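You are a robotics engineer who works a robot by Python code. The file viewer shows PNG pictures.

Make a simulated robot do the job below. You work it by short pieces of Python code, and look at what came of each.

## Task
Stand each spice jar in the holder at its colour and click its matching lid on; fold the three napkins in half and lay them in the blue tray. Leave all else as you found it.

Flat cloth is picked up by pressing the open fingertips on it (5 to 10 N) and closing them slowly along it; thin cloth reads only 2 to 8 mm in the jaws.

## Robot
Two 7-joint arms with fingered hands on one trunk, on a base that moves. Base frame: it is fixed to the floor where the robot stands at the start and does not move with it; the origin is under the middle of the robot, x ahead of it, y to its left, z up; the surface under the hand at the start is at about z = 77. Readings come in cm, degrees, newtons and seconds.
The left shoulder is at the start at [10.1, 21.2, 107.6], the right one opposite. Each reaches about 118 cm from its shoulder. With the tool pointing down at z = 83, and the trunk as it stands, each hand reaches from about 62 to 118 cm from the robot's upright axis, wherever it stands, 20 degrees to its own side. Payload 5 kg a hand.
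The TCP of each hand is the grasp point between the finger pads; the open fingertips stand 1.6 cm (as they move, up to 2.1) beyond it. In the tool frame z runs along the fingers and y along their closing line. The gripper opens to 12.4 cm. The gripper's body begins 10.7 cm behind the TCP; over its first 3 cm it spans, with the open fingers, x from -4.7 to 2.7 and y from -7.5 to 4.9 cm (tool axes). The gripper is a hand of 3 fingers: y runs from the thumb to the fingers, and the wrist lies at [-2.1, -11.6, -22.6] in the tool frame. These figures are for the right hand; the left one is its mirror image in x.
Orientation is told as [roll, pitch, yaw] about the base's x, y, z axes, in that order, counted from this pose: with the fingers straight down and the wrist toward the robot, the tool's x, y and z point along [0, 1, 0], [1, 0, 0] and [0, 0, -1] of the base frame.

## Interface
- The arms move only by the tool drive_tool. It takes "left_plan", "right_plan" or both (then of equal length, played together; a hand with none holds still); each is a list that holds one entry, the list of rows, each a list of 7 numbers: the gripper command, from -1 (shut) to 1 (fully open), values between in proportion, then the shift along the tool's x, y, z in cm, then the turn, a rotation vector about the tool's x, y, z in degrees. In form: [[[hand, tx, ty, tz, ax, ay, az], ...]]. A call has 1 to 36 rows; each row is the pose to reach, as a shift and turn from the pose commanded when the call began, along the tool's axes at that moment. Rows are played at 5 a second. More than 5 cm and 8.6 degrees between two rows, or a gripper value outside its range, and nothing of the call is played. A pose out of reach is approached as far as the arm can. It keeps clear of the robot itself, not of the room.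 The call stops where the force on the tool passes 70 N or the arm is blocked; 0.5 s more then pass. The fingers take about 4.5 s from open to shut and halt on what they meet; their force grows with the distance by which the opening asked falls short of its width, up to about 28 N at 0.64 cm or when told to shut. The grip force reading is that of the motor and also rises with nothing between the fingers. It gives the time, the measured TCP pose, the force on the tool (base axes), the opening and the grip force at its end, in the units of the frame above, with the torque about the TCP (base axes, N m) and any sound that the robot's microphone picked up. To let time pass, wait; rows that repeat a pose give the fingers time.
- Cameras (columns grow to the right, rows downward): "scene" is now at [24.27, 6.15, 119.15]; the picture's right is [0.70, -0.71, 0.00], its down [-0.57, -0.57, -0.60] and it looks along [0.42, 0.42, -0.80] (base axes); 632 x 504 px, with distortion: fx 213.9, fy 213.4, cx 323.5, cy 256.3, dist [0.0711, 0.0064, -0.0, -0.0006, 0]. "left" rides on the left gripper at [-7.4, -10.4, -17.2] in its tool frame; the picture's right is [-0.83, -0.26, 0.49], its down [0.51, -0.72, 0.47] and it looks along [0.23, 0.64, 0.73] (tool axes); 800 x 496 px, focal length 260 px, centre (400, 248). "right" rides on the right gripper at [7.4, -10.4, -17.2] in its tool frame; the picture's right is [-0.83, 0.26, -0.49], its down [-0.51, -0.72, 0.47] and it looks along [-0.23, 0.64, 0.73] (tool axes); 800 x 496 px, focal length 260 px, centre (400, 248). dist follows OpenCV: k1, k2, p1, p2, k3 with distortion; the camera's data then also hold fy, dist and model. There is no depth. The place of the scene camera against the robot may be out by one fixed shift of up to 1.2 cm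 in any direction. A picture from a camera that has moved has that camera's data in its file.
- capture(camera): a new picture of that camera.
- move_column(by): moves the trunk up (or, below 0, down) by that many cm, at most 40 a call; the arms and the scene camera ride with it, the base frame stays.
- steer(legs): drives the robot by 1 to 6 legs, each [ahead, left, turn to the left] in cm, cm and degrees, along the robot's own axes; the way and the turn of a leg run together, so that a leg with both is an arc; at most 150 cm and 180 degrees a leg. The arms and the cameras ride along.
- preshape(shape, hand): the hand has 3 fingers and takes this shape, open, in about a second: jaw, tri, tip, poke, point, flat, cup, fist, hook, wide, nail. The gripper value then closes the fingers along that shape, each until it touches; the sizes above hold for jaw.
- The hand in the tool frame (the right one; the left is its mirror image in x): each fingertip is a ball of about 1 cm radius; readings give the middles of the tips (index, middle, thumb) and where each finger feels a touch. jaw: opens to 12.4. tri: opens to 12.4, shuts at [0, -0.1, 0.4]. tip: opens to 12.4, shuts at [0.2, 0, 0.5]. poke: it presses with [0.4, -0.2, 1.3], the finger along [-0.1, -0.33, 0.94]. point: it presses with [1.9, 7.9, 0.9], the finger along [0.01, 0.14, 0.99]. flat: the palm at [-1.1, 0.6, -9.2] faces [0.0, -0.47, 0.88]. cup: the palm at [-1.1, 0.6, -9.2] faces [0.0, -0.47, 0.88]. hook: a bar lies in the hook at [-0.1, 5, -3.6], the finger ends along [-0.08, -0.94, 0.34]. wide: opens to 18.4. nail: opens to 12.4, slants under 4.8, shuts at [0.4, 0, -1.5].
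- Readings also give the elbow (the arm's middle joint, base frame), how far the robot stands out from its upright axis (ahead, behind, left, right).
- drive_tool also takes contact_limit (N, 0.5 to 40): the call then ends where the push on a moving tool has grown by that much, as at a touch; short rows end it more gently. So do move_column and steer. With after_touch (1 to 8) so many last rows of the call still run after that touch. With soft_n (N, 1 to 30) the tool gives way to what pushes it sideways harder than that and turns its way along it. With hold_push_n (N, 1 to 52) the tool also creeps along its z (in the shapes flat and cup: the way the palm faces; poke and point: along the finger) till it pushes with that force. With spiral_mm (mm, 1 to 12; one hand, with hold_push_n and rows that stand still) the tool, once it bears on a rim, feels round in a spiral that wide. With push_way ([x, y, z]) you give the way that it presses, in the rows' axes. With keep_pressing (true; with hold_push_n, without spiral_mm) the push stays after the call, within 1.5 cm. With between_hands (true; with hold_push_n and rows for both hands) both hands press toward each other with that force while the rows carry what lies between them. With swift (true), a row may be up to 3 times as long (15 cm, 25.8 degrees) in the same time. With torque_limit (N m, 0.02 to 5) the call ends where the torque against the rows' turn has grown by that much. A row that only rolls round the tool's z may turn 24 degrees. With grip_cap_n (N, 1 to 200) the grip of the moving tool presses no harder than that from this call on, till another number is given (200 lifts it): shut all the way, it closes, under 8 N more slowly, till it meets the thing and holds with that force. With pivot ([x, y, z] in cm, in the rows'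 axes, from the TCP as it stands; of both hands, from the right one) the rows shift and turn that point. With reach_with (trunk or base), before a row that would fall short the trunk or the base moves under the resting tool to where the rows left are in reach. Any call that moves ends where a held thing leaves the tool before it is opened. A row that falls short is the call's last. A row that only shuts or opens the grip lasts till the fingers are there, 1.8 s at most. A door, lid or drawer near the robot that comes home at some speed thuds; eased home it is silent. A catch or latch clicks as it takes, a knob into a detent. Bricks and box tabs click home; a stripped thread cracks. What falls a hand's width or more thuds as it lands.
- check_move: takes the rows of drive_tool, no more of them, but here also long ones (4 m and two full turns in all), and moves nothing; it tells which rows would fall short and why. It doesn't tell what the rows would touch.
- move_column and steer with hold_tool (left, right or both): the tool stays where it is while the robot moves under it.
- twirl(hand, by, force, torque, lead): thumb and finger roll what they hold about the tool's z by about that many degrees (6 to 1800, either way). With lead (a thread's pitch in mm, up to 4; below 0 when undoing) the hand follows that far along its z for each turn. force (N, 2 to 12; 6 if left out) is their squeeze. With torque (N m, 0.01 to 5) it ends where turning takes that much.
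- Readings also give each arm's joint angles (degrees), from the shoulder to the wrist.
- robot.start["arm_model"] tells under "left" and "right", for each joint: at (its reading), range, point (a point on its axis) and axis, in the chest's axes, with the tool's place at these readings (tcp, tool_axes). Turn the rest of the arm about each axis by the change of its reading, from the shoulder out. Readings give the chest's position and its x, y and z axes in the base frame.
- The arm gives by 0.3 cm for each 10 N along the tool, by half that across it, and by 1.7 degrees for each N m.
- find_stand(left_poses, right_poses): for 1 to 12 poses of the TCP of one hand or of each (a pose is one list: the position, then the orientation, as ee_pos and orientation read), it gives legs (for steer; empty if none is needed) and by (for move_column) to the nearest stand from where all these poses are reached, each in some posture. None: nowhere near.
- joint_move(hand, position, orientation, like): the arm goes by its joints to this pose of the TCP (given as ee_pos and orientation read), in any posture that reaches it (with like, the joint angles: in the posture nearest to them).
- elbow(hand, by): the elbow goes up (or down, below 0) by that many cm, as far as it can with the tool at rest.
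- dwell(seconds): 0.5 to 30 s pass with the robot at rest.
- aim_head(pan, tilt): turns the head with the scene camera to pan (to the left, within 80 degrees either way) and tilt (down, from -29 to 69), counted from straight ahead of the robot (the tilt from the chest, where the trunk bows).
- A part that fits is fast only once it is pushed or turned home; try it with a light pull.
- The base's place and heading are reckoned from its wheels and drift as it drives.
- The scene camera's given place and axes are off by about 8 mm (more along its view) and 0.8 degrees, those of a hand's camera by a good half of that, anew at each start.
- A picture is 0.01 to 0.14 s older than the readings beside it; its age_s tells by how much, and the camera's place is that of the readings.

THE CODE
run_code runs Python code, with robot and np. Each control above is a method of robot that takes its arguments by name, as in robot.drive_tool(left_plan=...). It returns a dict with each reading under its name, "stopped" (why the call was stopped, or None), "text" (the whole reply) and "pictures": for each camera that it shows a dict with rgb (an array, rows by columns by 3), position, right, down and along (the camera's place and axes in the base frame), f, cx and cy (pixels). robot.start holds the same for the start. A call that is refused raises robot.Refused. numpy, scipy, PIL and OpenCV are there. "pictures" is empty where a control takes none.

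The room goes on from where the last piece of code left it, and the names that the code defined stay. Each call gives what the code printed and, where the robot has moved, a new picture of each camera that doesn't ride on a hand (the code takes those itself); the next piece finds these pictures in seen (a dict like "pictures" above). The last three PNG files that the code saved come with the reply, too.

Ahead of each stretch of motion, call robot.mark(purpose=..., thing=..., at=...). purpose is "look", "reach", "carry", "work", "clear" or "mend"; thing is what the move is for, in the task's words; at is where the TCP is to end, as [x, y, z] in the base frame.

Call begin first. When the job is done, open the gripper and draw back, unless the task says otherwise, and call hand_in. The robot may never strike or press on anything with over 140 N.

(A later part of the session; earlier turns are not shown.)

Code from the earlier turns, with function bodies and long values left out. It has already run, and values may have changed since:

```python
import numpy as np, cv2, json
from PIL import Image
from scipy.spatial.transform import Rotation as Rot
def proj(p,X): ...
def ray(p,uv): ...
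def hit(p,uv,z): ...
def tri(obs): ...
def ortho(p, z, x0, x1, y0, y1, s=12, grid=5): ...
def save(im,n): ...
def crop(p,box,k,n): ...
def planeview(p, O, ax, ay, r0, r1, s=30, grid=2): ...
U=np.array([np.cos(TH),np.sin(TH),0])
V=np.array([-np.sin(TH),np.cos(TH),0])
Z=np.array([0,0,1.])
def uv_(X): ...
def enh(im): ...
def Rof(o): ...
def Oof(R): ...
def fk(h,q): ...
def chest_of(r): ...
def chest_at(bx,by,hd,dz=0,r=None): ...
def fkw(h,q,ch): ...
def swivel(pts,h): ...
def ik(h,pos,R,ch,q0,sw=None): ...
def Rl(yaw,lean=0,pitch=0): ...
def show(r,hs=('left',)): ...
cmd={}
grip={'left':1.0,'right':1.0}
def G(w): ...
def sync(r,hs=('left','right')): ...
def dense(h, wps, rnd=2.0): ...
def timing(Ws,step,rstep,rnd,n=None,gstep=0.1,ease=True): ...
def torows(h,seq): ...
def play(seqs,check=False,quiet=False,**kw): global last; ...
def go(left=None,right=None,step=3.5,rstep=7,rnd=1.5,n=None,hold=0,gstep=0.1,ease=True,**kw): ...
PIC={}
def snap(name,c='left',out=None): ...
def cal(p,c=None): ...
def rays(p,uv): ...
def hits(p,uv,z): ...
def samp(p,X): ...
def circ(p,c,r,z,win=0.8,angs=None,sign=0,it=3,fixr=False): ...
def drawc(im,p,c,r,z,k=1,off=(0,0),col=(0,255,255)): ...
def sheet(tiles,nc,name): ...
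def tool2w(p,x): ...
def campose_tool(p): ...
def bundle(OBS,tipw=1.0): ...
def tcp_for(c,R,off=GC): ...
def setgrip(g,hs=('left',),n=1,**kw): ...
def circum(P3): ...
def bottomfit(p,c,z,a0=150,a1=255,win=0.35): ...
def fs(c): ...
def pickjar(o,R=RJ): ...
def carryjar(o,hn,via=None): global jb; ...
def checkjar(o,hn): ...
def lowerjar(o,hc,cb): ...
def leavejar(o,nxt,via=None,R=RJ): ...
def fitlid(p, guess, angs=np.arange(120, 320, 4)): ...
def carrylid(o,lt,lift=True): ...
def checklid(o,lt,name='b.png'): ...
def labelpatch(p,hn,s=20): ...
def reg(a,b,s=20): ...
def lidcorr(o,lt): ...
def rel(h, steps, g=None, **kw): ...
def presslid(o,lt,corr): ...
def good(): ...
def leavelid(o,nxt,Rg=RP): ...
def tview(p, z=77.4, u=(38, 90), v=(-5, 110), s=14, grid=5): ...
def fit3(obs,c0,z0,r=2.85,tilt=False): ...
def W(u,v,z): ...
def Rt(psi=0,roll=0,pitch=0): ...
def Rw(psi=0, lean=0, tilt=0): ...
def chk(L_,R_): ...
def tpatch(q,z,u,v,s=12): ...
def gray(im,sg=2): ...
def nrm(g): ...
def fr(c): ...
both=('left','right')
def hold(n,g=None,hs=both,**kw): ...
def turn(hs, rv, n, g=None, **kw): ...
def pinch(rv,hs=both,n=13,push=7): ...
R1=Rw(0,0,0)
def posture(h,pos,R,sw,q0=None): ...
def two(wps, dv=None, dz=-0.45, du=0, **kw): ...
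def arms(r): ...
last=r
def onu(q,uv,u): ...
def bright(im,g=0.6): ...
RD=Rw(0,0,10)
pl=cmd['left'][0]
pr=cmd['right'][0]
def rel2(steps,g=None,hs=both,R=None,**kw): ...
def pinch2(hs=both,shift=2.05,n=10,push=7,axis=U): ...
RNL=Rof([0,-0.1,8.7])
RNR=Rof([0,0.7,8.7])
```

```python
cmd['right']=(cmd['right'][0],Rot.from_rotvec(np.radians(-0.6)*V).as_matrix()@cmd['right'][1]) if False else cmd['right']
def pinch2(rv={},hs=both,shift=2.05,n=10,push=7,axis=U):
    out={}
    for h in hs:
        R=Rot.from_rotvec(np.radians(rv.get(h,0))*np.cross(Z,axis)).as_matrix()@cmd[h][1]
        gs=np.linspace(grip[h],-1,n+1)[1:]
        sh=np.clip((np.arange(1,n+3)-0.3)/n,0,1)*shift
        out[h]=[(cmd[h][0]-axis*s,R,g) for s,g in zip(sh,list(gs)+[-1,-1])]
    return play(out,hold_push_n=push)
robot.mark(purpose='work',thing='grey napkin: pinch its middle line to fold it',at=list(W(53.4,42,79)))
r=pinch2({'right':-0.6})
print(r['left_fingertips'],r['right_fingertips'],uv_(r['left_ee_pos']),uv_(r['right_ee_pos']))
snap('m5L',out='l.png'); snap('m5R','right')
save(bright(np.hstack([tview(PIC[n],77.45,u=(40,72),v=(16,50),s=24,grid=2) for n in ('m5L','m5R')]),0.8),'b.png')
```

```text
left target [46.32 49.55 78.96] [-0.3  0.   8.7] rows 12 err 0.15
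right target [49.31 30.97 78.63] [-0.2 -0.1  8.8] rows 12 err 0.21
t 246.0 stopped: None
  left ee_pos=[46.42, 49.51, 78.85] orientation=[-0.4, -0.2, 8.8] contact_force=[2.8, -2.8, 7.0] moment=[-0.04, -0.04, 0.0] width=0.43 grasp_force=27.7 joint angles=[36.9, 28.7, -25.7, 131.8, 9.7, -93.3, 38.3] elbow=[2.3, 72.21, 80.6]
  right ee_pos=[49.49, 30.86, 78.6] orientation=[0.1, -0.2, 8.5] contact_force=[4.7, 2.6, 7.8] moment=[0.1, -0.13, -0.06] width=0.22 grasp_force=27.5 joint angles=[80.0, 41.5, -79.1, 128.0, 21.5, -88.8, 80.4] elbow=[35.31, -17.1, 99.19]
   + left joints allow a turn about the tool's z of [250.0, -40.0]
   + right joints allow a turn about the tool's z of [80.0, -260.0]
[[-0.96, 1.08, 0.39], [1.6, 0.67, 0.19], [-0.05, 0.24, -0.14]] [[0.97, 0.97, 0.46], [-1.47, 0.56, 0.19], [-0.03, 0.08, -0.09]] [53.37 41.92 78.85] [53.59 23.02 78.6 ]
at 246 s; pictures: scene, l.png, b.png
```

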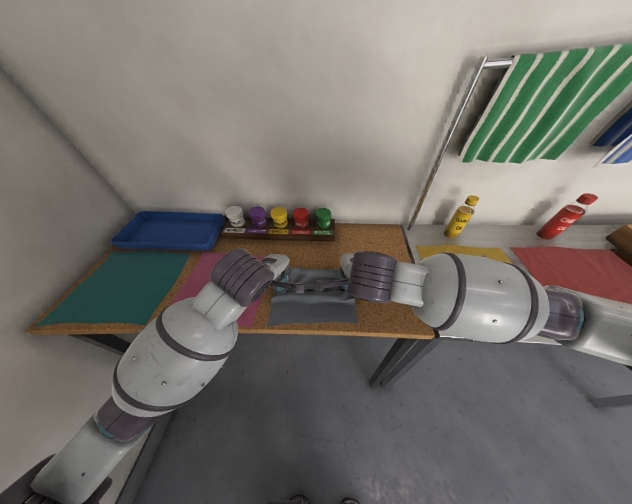

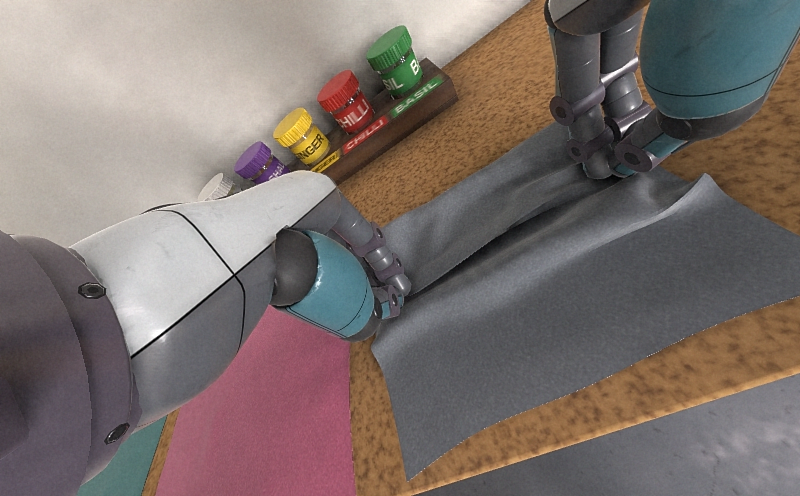

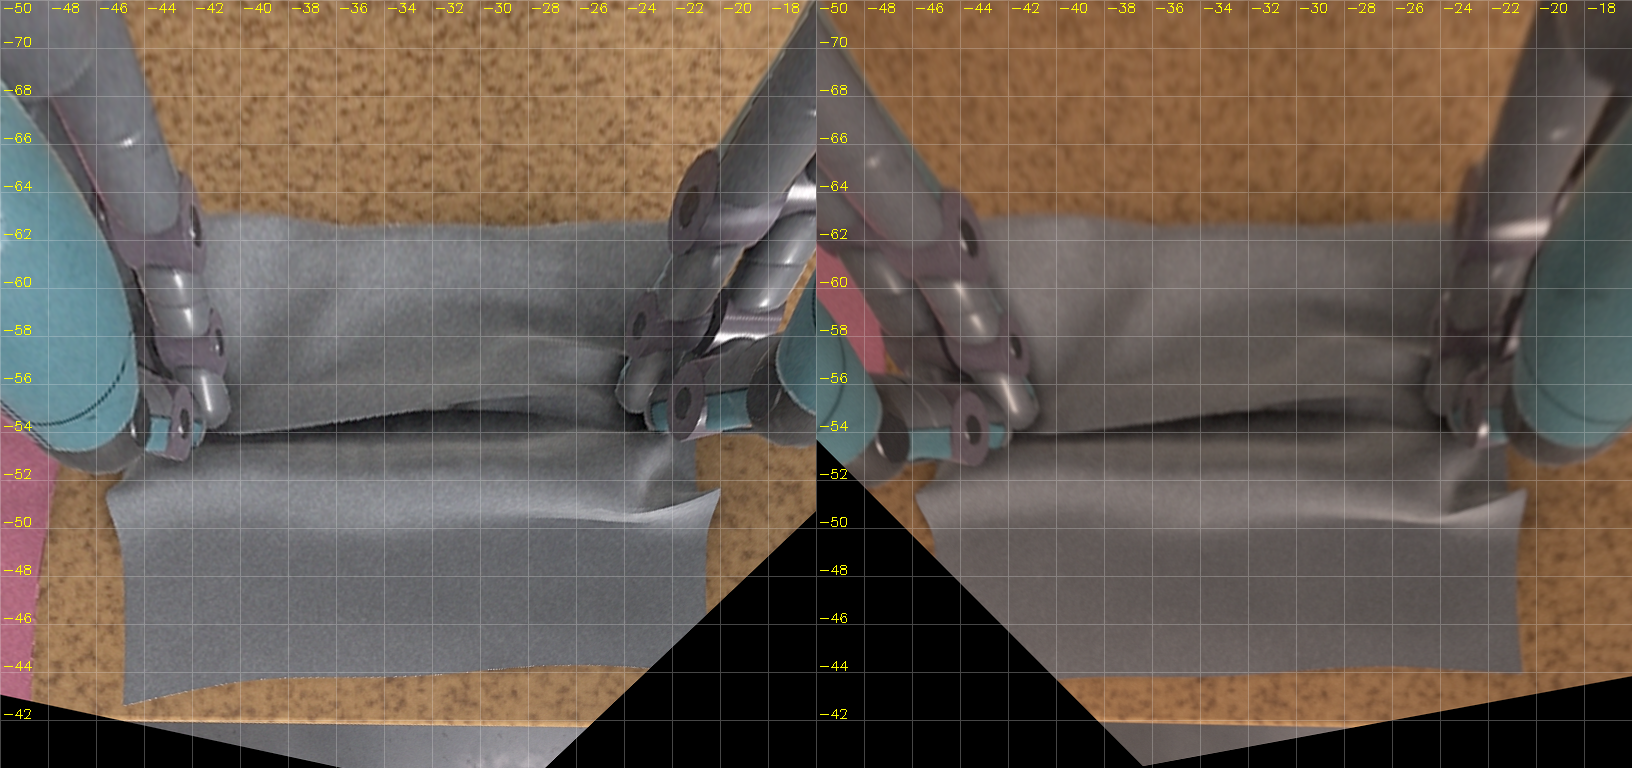

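```python
robot.mark(purpose='work',thing='grey napkin: fold it in half by lifting its middle line',at=list(W(56.5,42,96)))
pl=cmd['left'][0].copy(); pr=cmd['right'][0].copy()
go(left=[(pl+[0,0,3]+U*0.3,R1),(pl+[0,0,17.5]+U*3.0,R1)],right=[(pr+[0,0,3]+U*0.3,R1),(pr+[0,0,17.3]+U*2.8,R1)],step=1.8,rnd=0,hold=1)
snap('m6L',out='l.png'); snap('m6R','right',out='r.png')
crop(snap('S6','scene'),(230,220,400,350),7,'a.png')
print(uv_(last['left_ee_pos']),uv_(last['right_ee_pos']))
```

```text
left target [49.39 49.96 96.35] [0.  0.  8.7] rows 13 err 13.03
right target [52.26 31.28 95.9 ] [0.  0.  8.7] rows 13 err 12.90
t 247.4 stopped: stopped in row 4 (right hand): the held thing left the tool; the commanded pose is now the measured one
  left ee_pos=[46.99, 49.69, 83.54] orientation=[0.6, 0.4, 8.7] contact_force=[0.0, 0.0, 0.3] moment=[0.01, 0.06, 0.0] width=0.22 grasp_force=0.0 joint angles=[42.1, 27.5, -25.0, 133.7, 12.1, -101.0, 37.1] elbow=[6.08, 71.9, 81.19]
  right ee_pos=[50.02, 31.07, 83.2] orientation=[-0.1, 0.3, 8.8] contact_force=[0.3, 0.3, -0.8] moment=[-0.02, -0.01, -0.03] width=0.0 grasp_force=27.4 joint angles=[83.3, 41.1, -76.4, 129.9, 26.9, -92.4, 79.1] elbow=[36.82, -16.69, 101.1]
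   + left joints allow a turn about the tool's z of [250.0, -40.0]
   + right joints allow a turn about the tool's z of [80.0, -250.0]
   + stopped in row 4 (right hand) the held thing left the tool; the commanded pose is now the measured one
[53.97 42.01 83.54] [54.14 23.15 83.2 ]
at 248 s; pictures: scene, l.png, r.png, a.png
```

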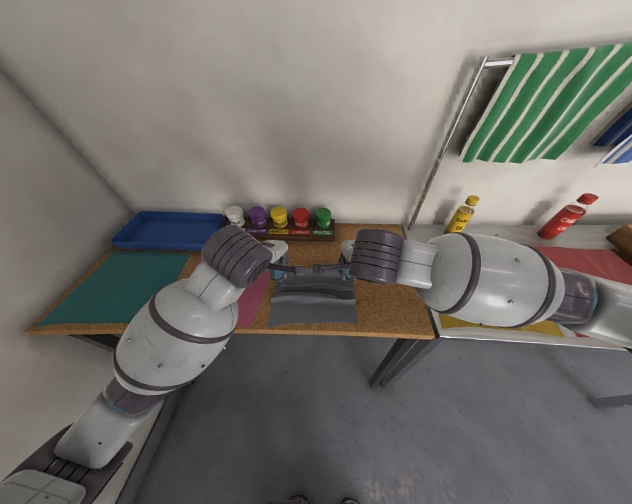

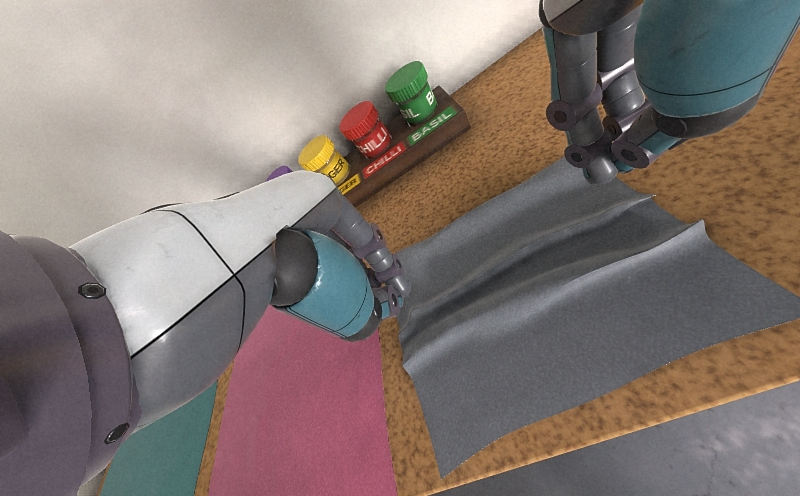

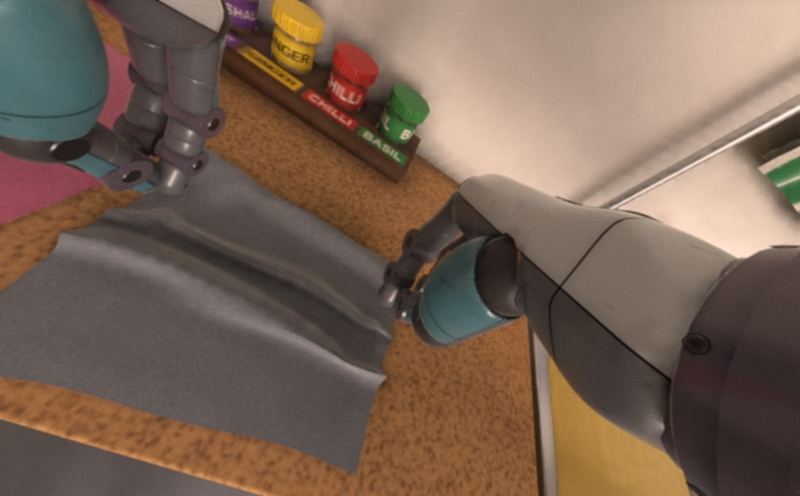

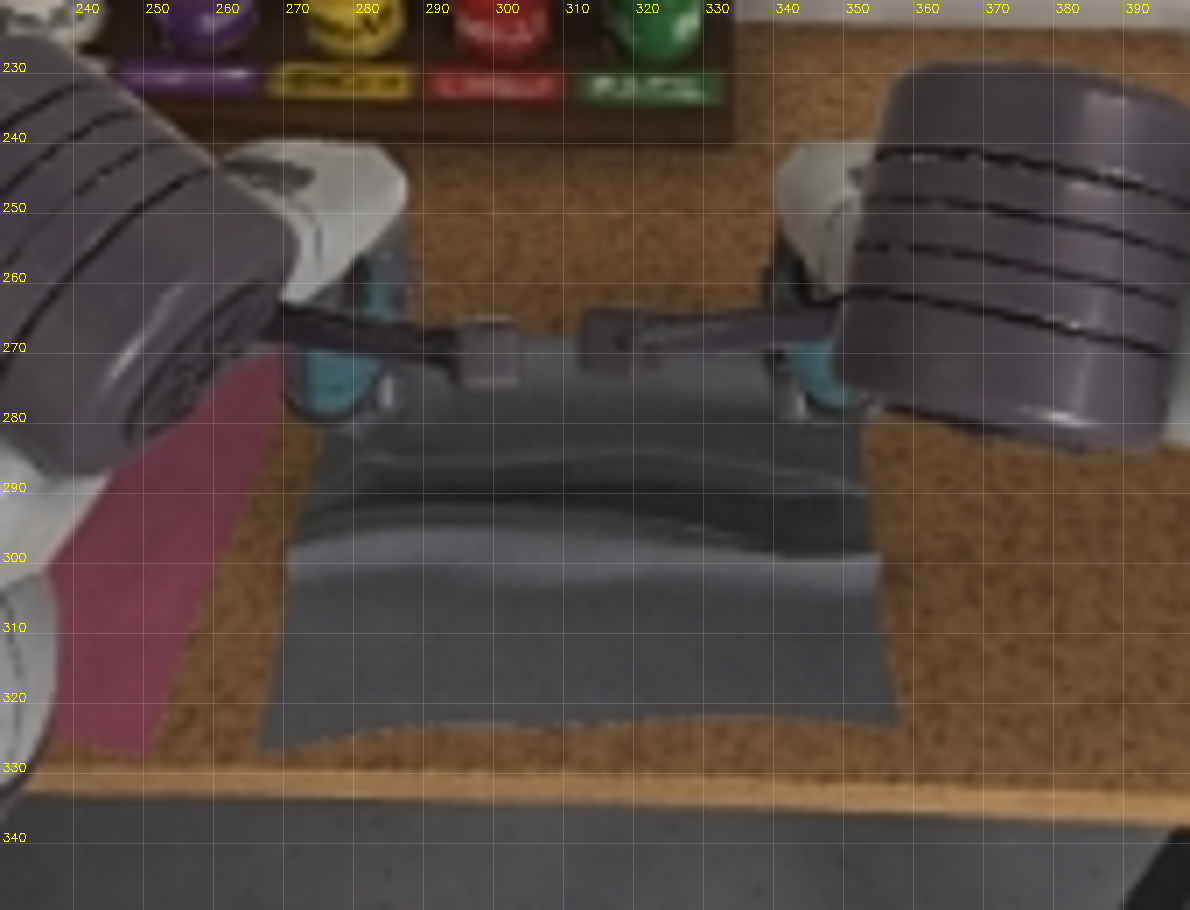

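```python
save(bright(np.hstack([tview(PIC[n],77.45,u=(40,72),v=(16,50),s=24,grid=2) for n in ('m6L','m6R')]),0.7),'b.png')
save(bright(np.hstack([np.array(Image.fromarray(PIC['m6L']['rgb']).crop((520,130,800,350)).resize((980,770),Image.BICUBIC)),np.array(Image.fromarray(PIC['m6R']['rgb']).crop((20,120,300,340)).resize((980,770),Image.BICUBIC))]),0.6),'a.png')
```

```text
at 248 s; pictures: b.png, a.png
```

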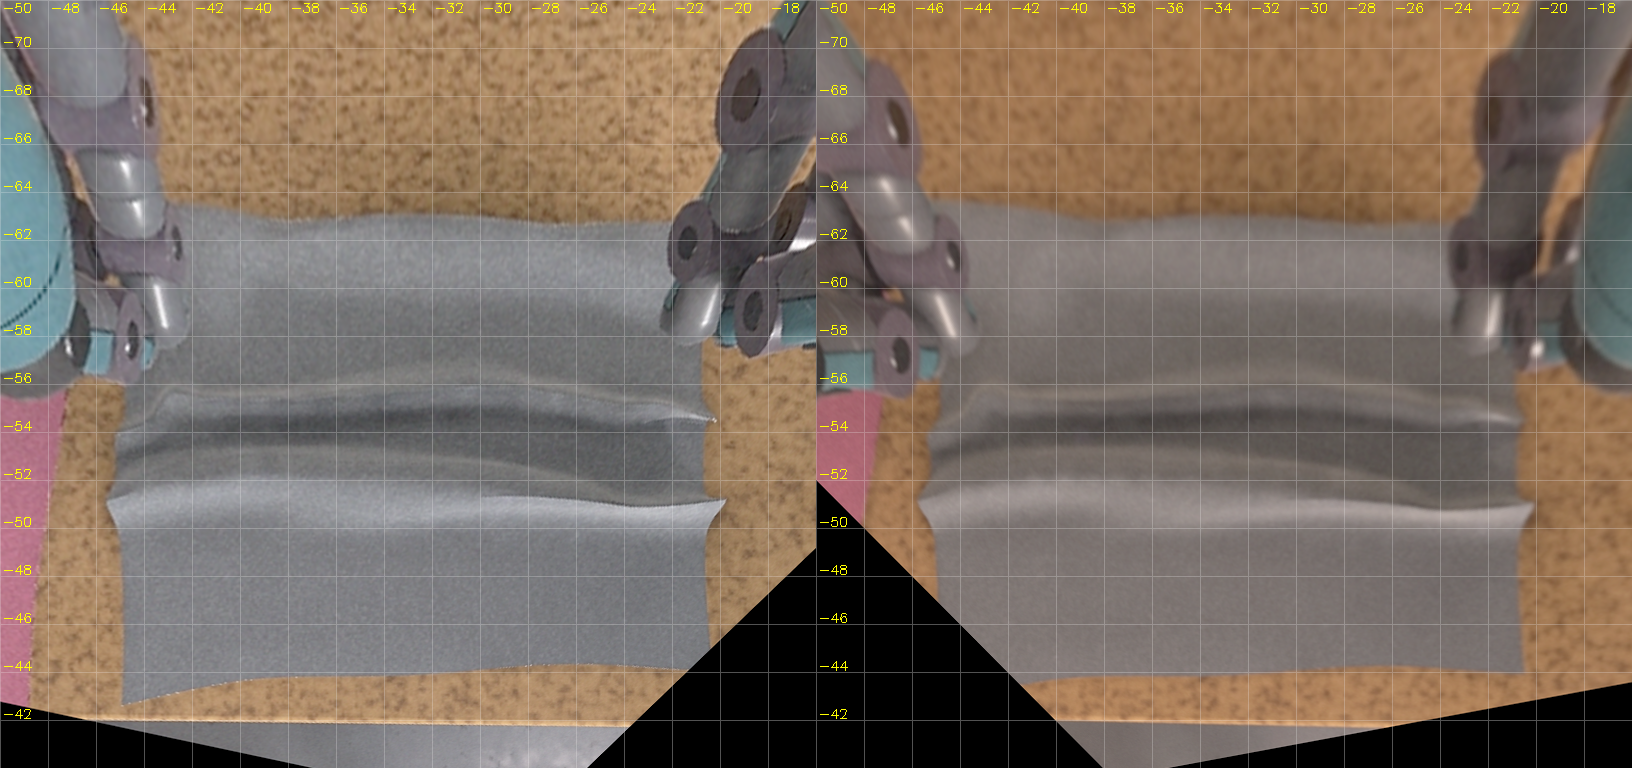

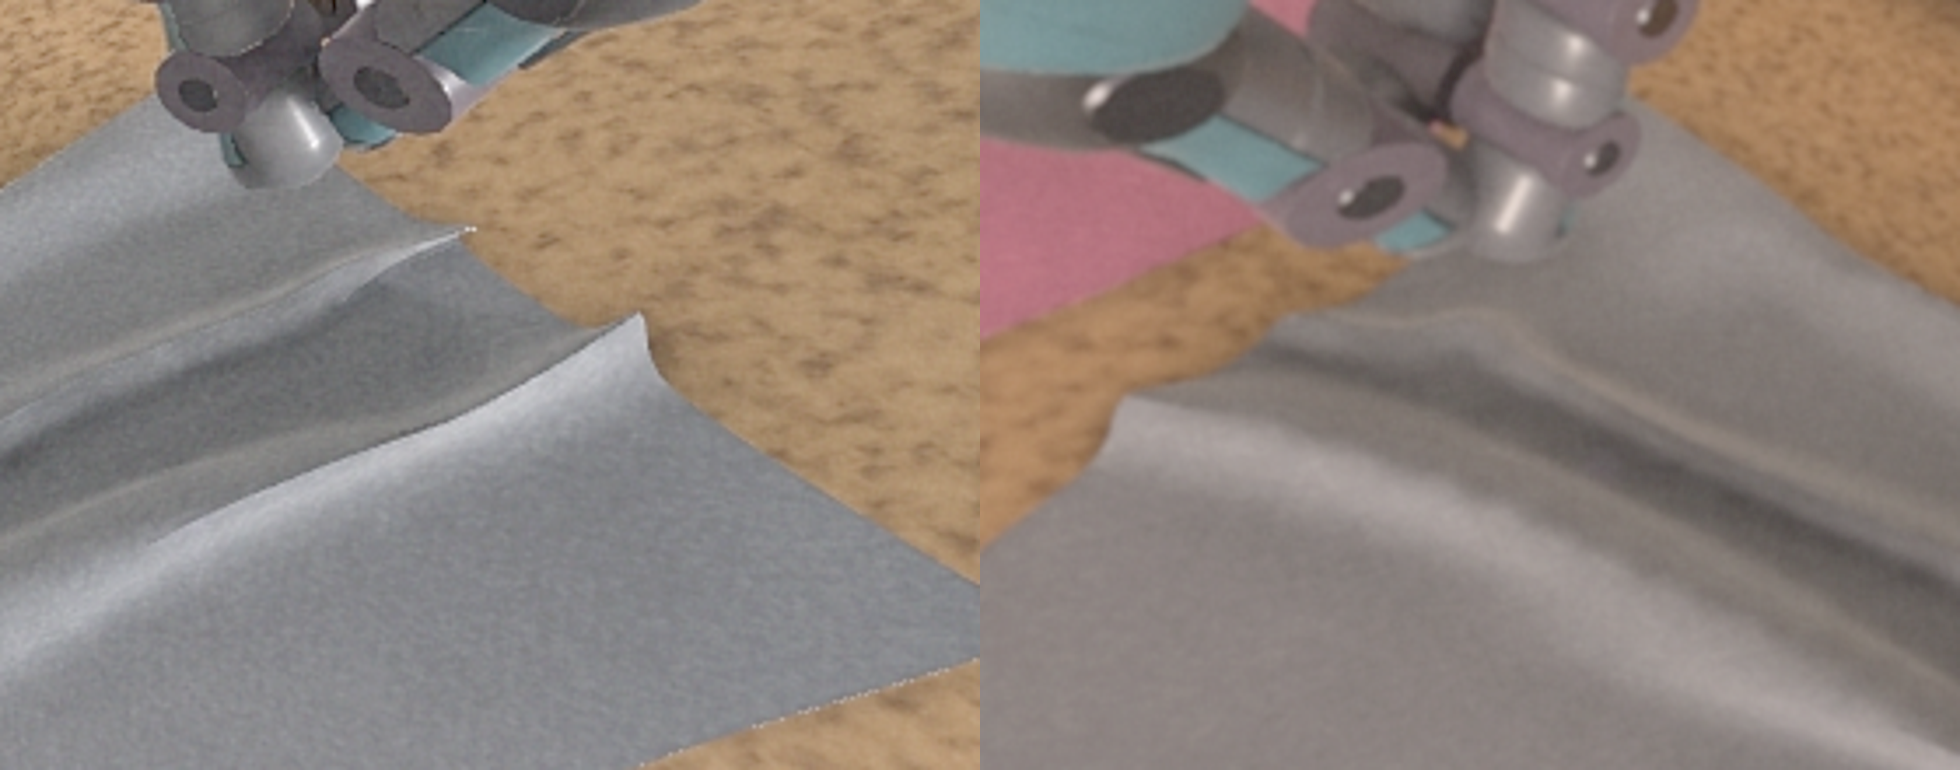

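```python
RS=Rw(0,0,-10)
robot.mark(purpose='mend',thing='grey napkin: smooth it flat',at=list(W(59,42,79.4)))
go(left=[(W(54.9,41.7,82.5),Rw(0,0,-7),G(4.5)),(W(55.0,41.7,79.65),RS)],right=[(W(54.8,23.3,82.2),Rw(0,0,-7),G(4.5)),(W(54.8,23.3,79.3),RS)],step=1.5,rnd=0,gstep=0.09,quiet=True)
pw=[float(t) for t in RS.T@np.array([0,0,-1.])]
r=hold(3,hold_push_n=4,push_way=pw)
pl=cmd['left'][0];pr=cmd['right'][0]
r=go(left=[(pl+U*4.2,)],right=[(pr+U*4.2,)],step=0.8,hold_push_n=4,push_way=pw)
rel2([Z*1.0,Z*2.2-U*1.0],quiet=True); sync(last)
snap('m7L',out='l.png'); snap('m7R','right')
save(bright(np.hstack([tview(PIC[n],77.45,u=(40,72),v=(16,50),s=24,grid=2) for n in ('m7L','m7R')]),0.7),'b.png')
```

```text
left target [48.06 49.54 79.65] [ 0.  10.   8.7] rows 3 err 0.18
right target [50.65 31.32 79.3 ] [ 0.  10.   8.7] rows 3 err 0.16
t 251.2 stopped: None
  left ee_pos=[48.08, 49.5, 79.48] orientation=[0.0, 9.8, 8.7] contact_force=[0.5, 0.3, 3.0] moment=[0.0, -0.09, 0.03] width=4.36 grasp_force=0.0 joint angles=[43.9, 25.2, -24.7, 125.7, 17.2, -103.4, 35.5] elbow=[7.92, 70.3, 81.0]
  right ee_pos=[50.61, 31.32, 79.14] orientation=[0.1, 9.6, 8.8] contact_force=[1.3, -0.2, 4.7] moment=[0.12, -0.21, -0.01] width=4.14 grasp_force=0.0 joint angles=[82.3, 39.6, -75.5, 122.6, 35.3, -89.5, 75.4] elbow=[36.89, -15.7, 100.09]
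   + left_mean force [0.16, 0.11, 1.48]
   + left_touch [[-1.45, 3.26, 1.61], None, None]
   + right_mean force [0.38, -0.06, 1.68]
   + right_touch [[1.27, 3.37, 1.57], None, None]
   + left joints allow a turn about the tool's z of [240.0, -20.0]
   + right joints allow a turn about the tool's z of [90.0, -240.0]
left target [52.23 50.14 79.48] [0.  9.8 8.7] rows 7 err 0.12
right target [54.76 31.96 79.14] [0.1 9.6 8.8] rows 7 err 0.23
t 253.1 stopped: None
  left ee_pos=[52.13, 50.12, 79.55] orientation=[0.0, 9.8, 8.6] contact_force=[-3.1, -0.8, 5.1] moment=[0.0, 0.0, -0.01] width=4.46 grasp_force=0.0 joint angles=[47.6, 23.9, -24.7, 120.1, 17.9, -101.9, 33.7] elbow=[10.81, 69.7, 81.59]
  right ee_pos=[54.54, 31.95, 79.07] orientation=[0.1, 9.9, 9.0] contact_force=[-4.0, -0.5, 4.5] moment=[0.11, -0.15, 0.03] width=4.39 grasp_force=0.1 joint angles=[83.3, 38.0, -74.1, 117.0, 37.0, -87.4, 71.7] elbow=[37.79, -14.5, 100.3]
   + left_touch [[-1.26, 3.23, 1.55], None, None]
   + right_touch [[1.36, 3.1, 1.61], None, None]
   + left joints allow a turn about the tool's z of [230.0, -20.0]
   + right joints allow a turn about the tool's z of [100.0, -240.0]
at 254 s; pictures: scene, l.png, b.png
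```

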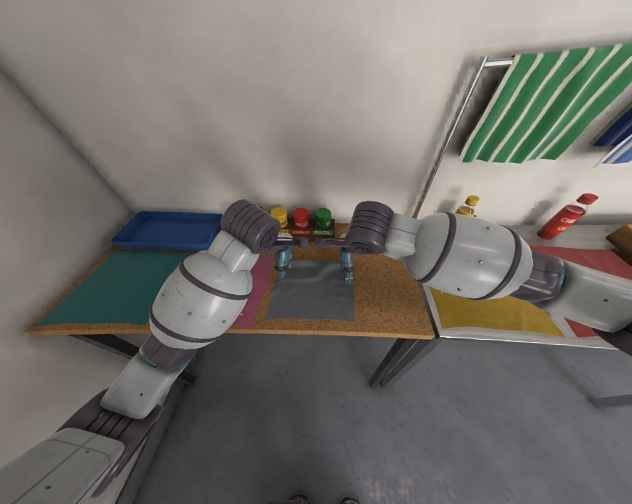

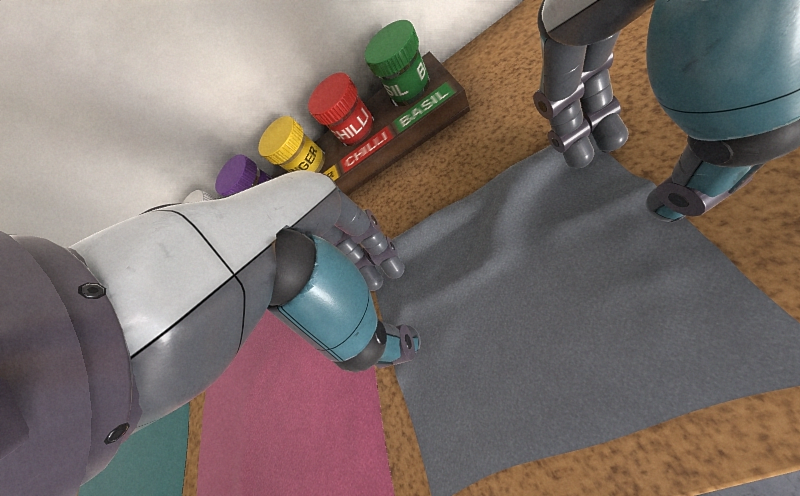

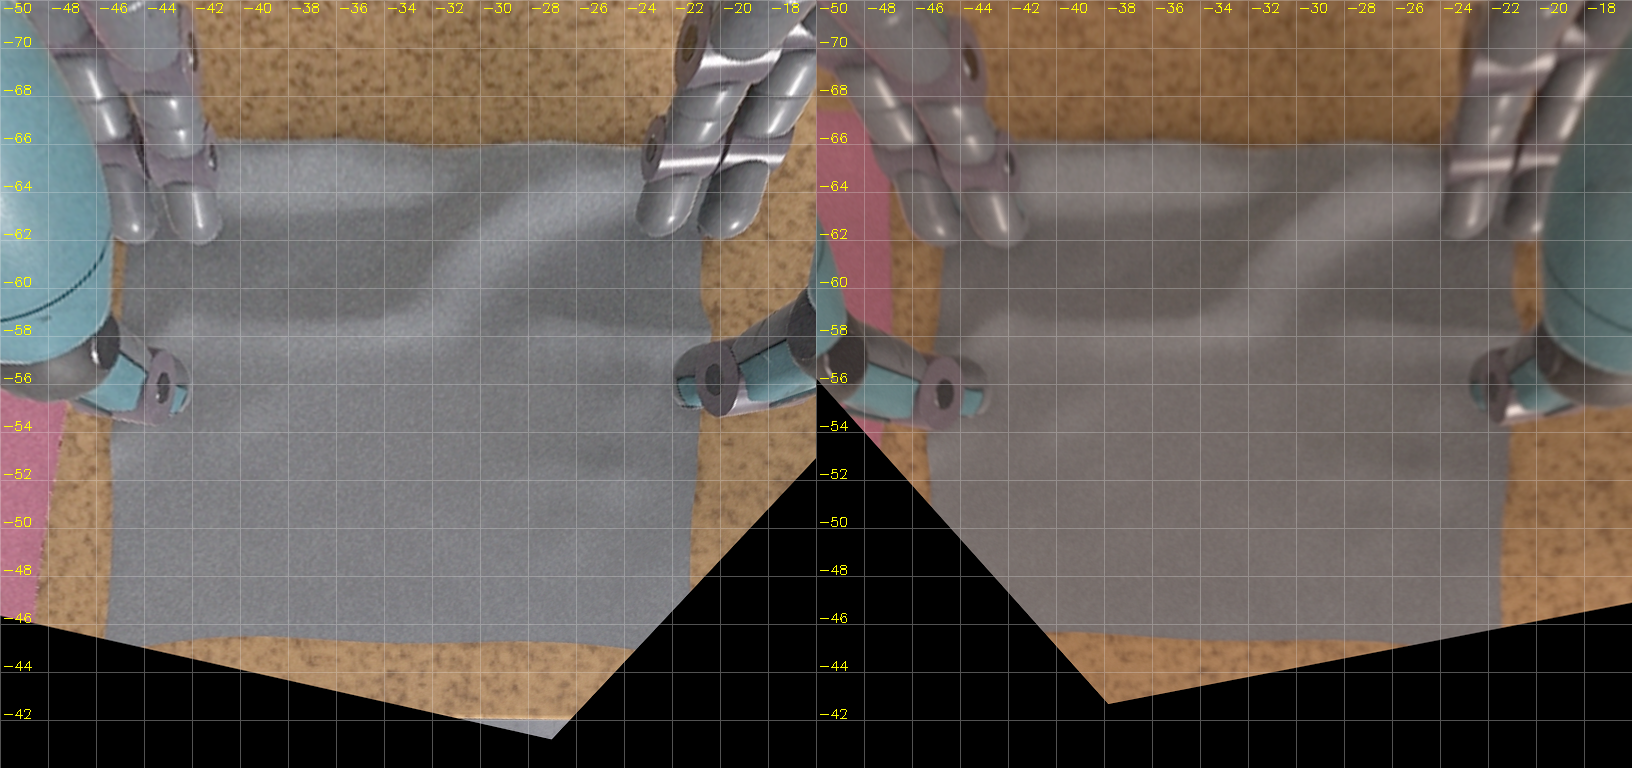

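```python
RNL=Rof([0,-0.3,8.7]); RNR=Rof([0,0.2,8.7])
robot.mark(purpose='reach',thing='grey napkin: its middle line',at=list(W(55.95,42.6,79)))
go(left=[(W(56.2,42.5,80.4),RNL),(W(55.95,42.6,79.25),RNL)],right=[(W(55.9,23.6,80.1),RNR),(W(55.65,23.65,78.9),RNR)],step=2.0,rnd=0.4,rstep=4,quiet=True)
r=hold(4,hold_push_n=7)
robot.mark(purpose='work',thing='grey napkin: pinch its middle line to fold it',at=list(W(55.95,42.6,79)))
r=pinch({})
print(r['left_fingertips'],r['right_fingertips'],uv_(r['left_ee_pos']),uv_(r['right_ee_pos']))
snap('m8L',out='l.png'); snap('m8R','right')
save(bright(np.hstack([tview(PIC[n],77.45,u=(40,72),v=(16,50),s=24,grid=2) for n in ('m8L','m8R')]),0.8),'b.png')
```

```text
left target [48.86 50.57 79.25] [ 0.  -0.3  8.7] rows 4 err 0.33
right target [51.43 31.8  78.9 ] [0.  0.2 8.7] rows 4 err 0.30
t 256.9 stopped: None
  left ee_pos=[48.77, 50.5, 78.94] orientation=[-0.3, -0.5, 8.7] contact_force=[-0.1, 0.9, 8.5] moment=[-0.05, 0.06, 0.02] width=4.61 grasp_force=0.0 joint angles=[38.7, 27.6, -24.4, 128.9, 10.5, -92.4, 36.1] elbow=[3.71, 71.7, 80.49]
  right ee_pos=[51.35, 31.89, 78.63] orientation=[0.3, 0.0, 8.8] contact_force=[0.8, -0.6, 7.6] moment=[0.02, -0.04, -0.03] width=4.5 grasp_force=0.2 joint angles=[80.1, 40.1, -77.6, 125.3, 22.6, -87.7, 78.5] elbow=[35.89, -16.08, 98.91]
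   + left_mean force [0.13, 0.48, 4.81]
   + left_touch [[-1.37, 3.33, 1.63], None, [-0.53, -3.79, 1.56]]
   + right_mean force [0.93, -0.25, 4.93]
   + right_touch [[1.39, 3.38, 1.62], None, [0.38, -3.74, 1.57]]
   + left joints allow a turn about the tool's z of [250.0, -40.0]
   + right joints allow a turn about the tool's z of [80.0, -250.0]
left target [48.77 50.5  78.94] [-0.3 -0.5  8.7] rows 16 err 0.16
right target [51.35 31.89 78.63] [0.3 0.  8.8] rows 16 err 0.18
t 258.4 stopped: stopped in row 3 (right hand): the held thing left the tool; the commanded pose is now the measured one
  left ee_pos=[48.8, 50.49, 78.78] orientation=[-0.2, -0.4, 8.6] contact_force=[0.4, 0.0, 0.5] moment=[0.02, 0.12, 0.01] width=2.27 grasp_force=13.6 joint angles=[38.7, 27.6, -24.5, 128.8, 10.4, -92.4, 36.1] elbow=[3.72, 71.61, 80.5]
  right ee_pos=[51.53, 31.91, 78.62] orientation=[0.5, -0.2, 8.8] contact_force=[0.8, 0.7, 3.9] moment=[-0.05, 0.03, -0.05] width=3.78 grasp_force=0.1 joint angles=[80.0, 40.1, -77.5, 125.3, 22.5, -87.5, 78.5] elbow=[35.79, -16.22, 98.8]
   + left_mean force [0.55, 0.39, 5.5]
   + right_mean force [1.44, -0.11, 6.21]
   + left joints allow a turn about the tool's z of [250.0, -40.0]
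   + right joints allow a turn about the tool's z of [80.0, -250.0]
   + stopped in row 3 (right hand) the held thing left the tool; the commanded pose is now the measured one
[[-0.82, 1.43, 0.15], [1.65, 1.95, 0.29], [-0.07, -0.95, -0.1]] [[0.71, 3.05, 0.5], [-1.51, 2.76, 0.5], [0.1, -2.94, 0.28]] [55.88 42.53 78.78] [55.76 23.75 78.62]
at 259 s; pictures: scene, l.png, b.png
```

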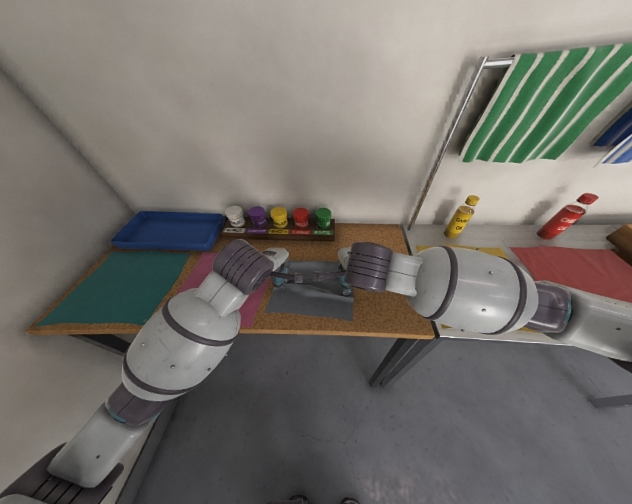

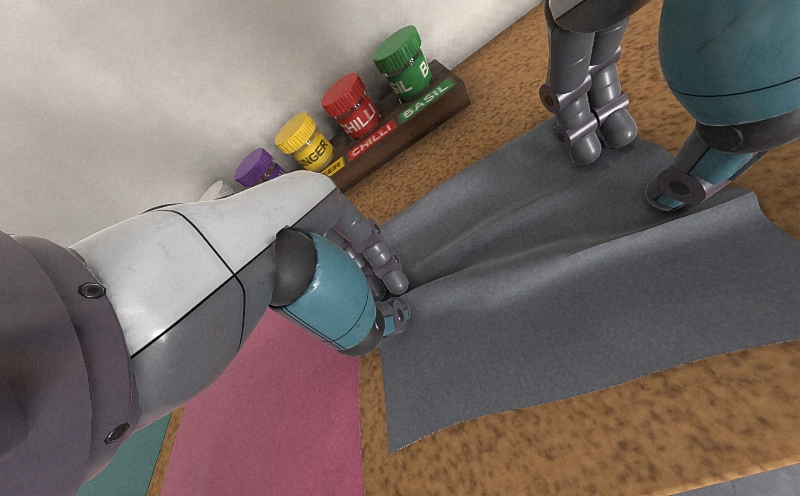

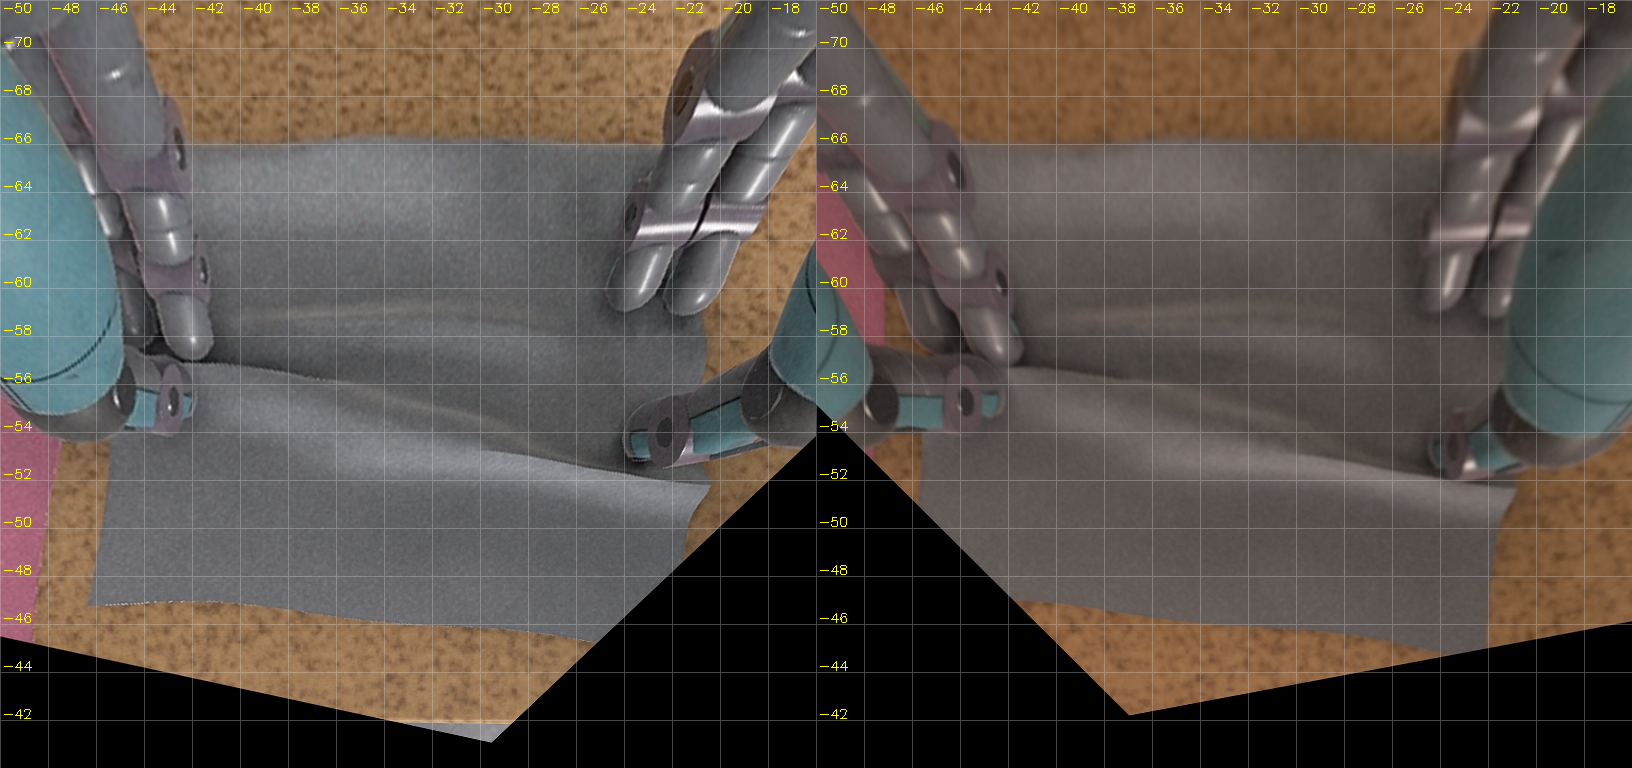

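```python
print(grip, {h:(uv_(cmd[h][0])) for h in cmd})
print(last['text'] if isinstance(last,dict) and 'text' in last else type(last))
```

```text
{'left': -1, 'right': -1} {'left': array([55.88, 42.53, 78.78]), 'right': array([55.76, 23.75, 78.62])}
clock: 258.4
left_ee_pos: [48.8, 50.49, 78.78]
left_orientation: [-0.2, -0.4, 8.6]
left_contact_force: [0.4, 0.0, 0.5]
left_mean force: [0.55, 0.39, 5.5]
left_moment: [0.02, 0.12, 0.01]
left_width: 2.27
left_grasp_force: 13.6
left_shape: jaw
left_fingertips: [[-0.82, 1.43, 0.15], [1.65, 1.95, 0.29], [-0.07, -0.95, -0.1]]
left_joint angles: [38.7, 27.6, -24.5, 128.8, 10.4, -92.4, 36.1]
left_elbow: [3.72, 71.61, 80.5]
right_ee_pos: [51.53, 31.91, 78.62]
right_orientation: [0.5, -0.2, 8.8]
right_contact_force: [0.8, 0.7, 3.9]
right_mean force: [1.44, -0.11, 6.21]
right_moment: [-0.05, 0.03, -0.05]
right_width: 3.78
right_grasp_force: 0.1
right_shape: jaw
right_fingertips: [[0.71, 3.05, 0.5], [-1.51, 2.76, 0.5], [0.1, -2.94, 0.28]]
right_joint angles: [80.0, 40.1, -77.5, 125.3, 22.5, -87.5, 78.5]
right_elbow: [35.79, -16.22, 98.8]
left joints allow a turn about the tool's z of: [250.0, -40.0]
right joints allow a turn about the tool's z of: [80.0, -250.0]
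trunk travel left (down, up): [-41.8, 14.5]
robot x, y, heading: [-8.94, 27.59, 7.8]
stands out: [68.0, 26.0, 51.0, 58.0]
chest position: [-3.22, 28.3, 123.31]
chest axes: [[0.8716, 0.1184, -0.4758], [-0.1346, 0.9909, 0.0], [0.4714, 0.064, 0.8796]]
head pan, tilt: [2.0, 50.0]
stopped in row 3 (right hand): the held thing left the tool; the commanded pose is now the measured one
at 259 s; pictures: none, as the robot has not moved
```

```python
pl=snap('gl','left'); pr=snap('gr','right'); ps=snap('gs','scene')
import numpy as np
a=tview(pl,z=77.5,u=(40,72),v=(15,52),s=22,grid=2)
b=tview(pr,z=77.5,u=(40,72),v=(15,52),s=22,grid=2)
print(type(a))
save(np.hstack([np.array(a),np.array(b)]),'a.png')
save(np.vstack([pl['rgb'],pr['rgb']]),'b.png')
```

```text
<class 'numpy.ndarray'>
at 259 s; pictures: a.png, b.png
```

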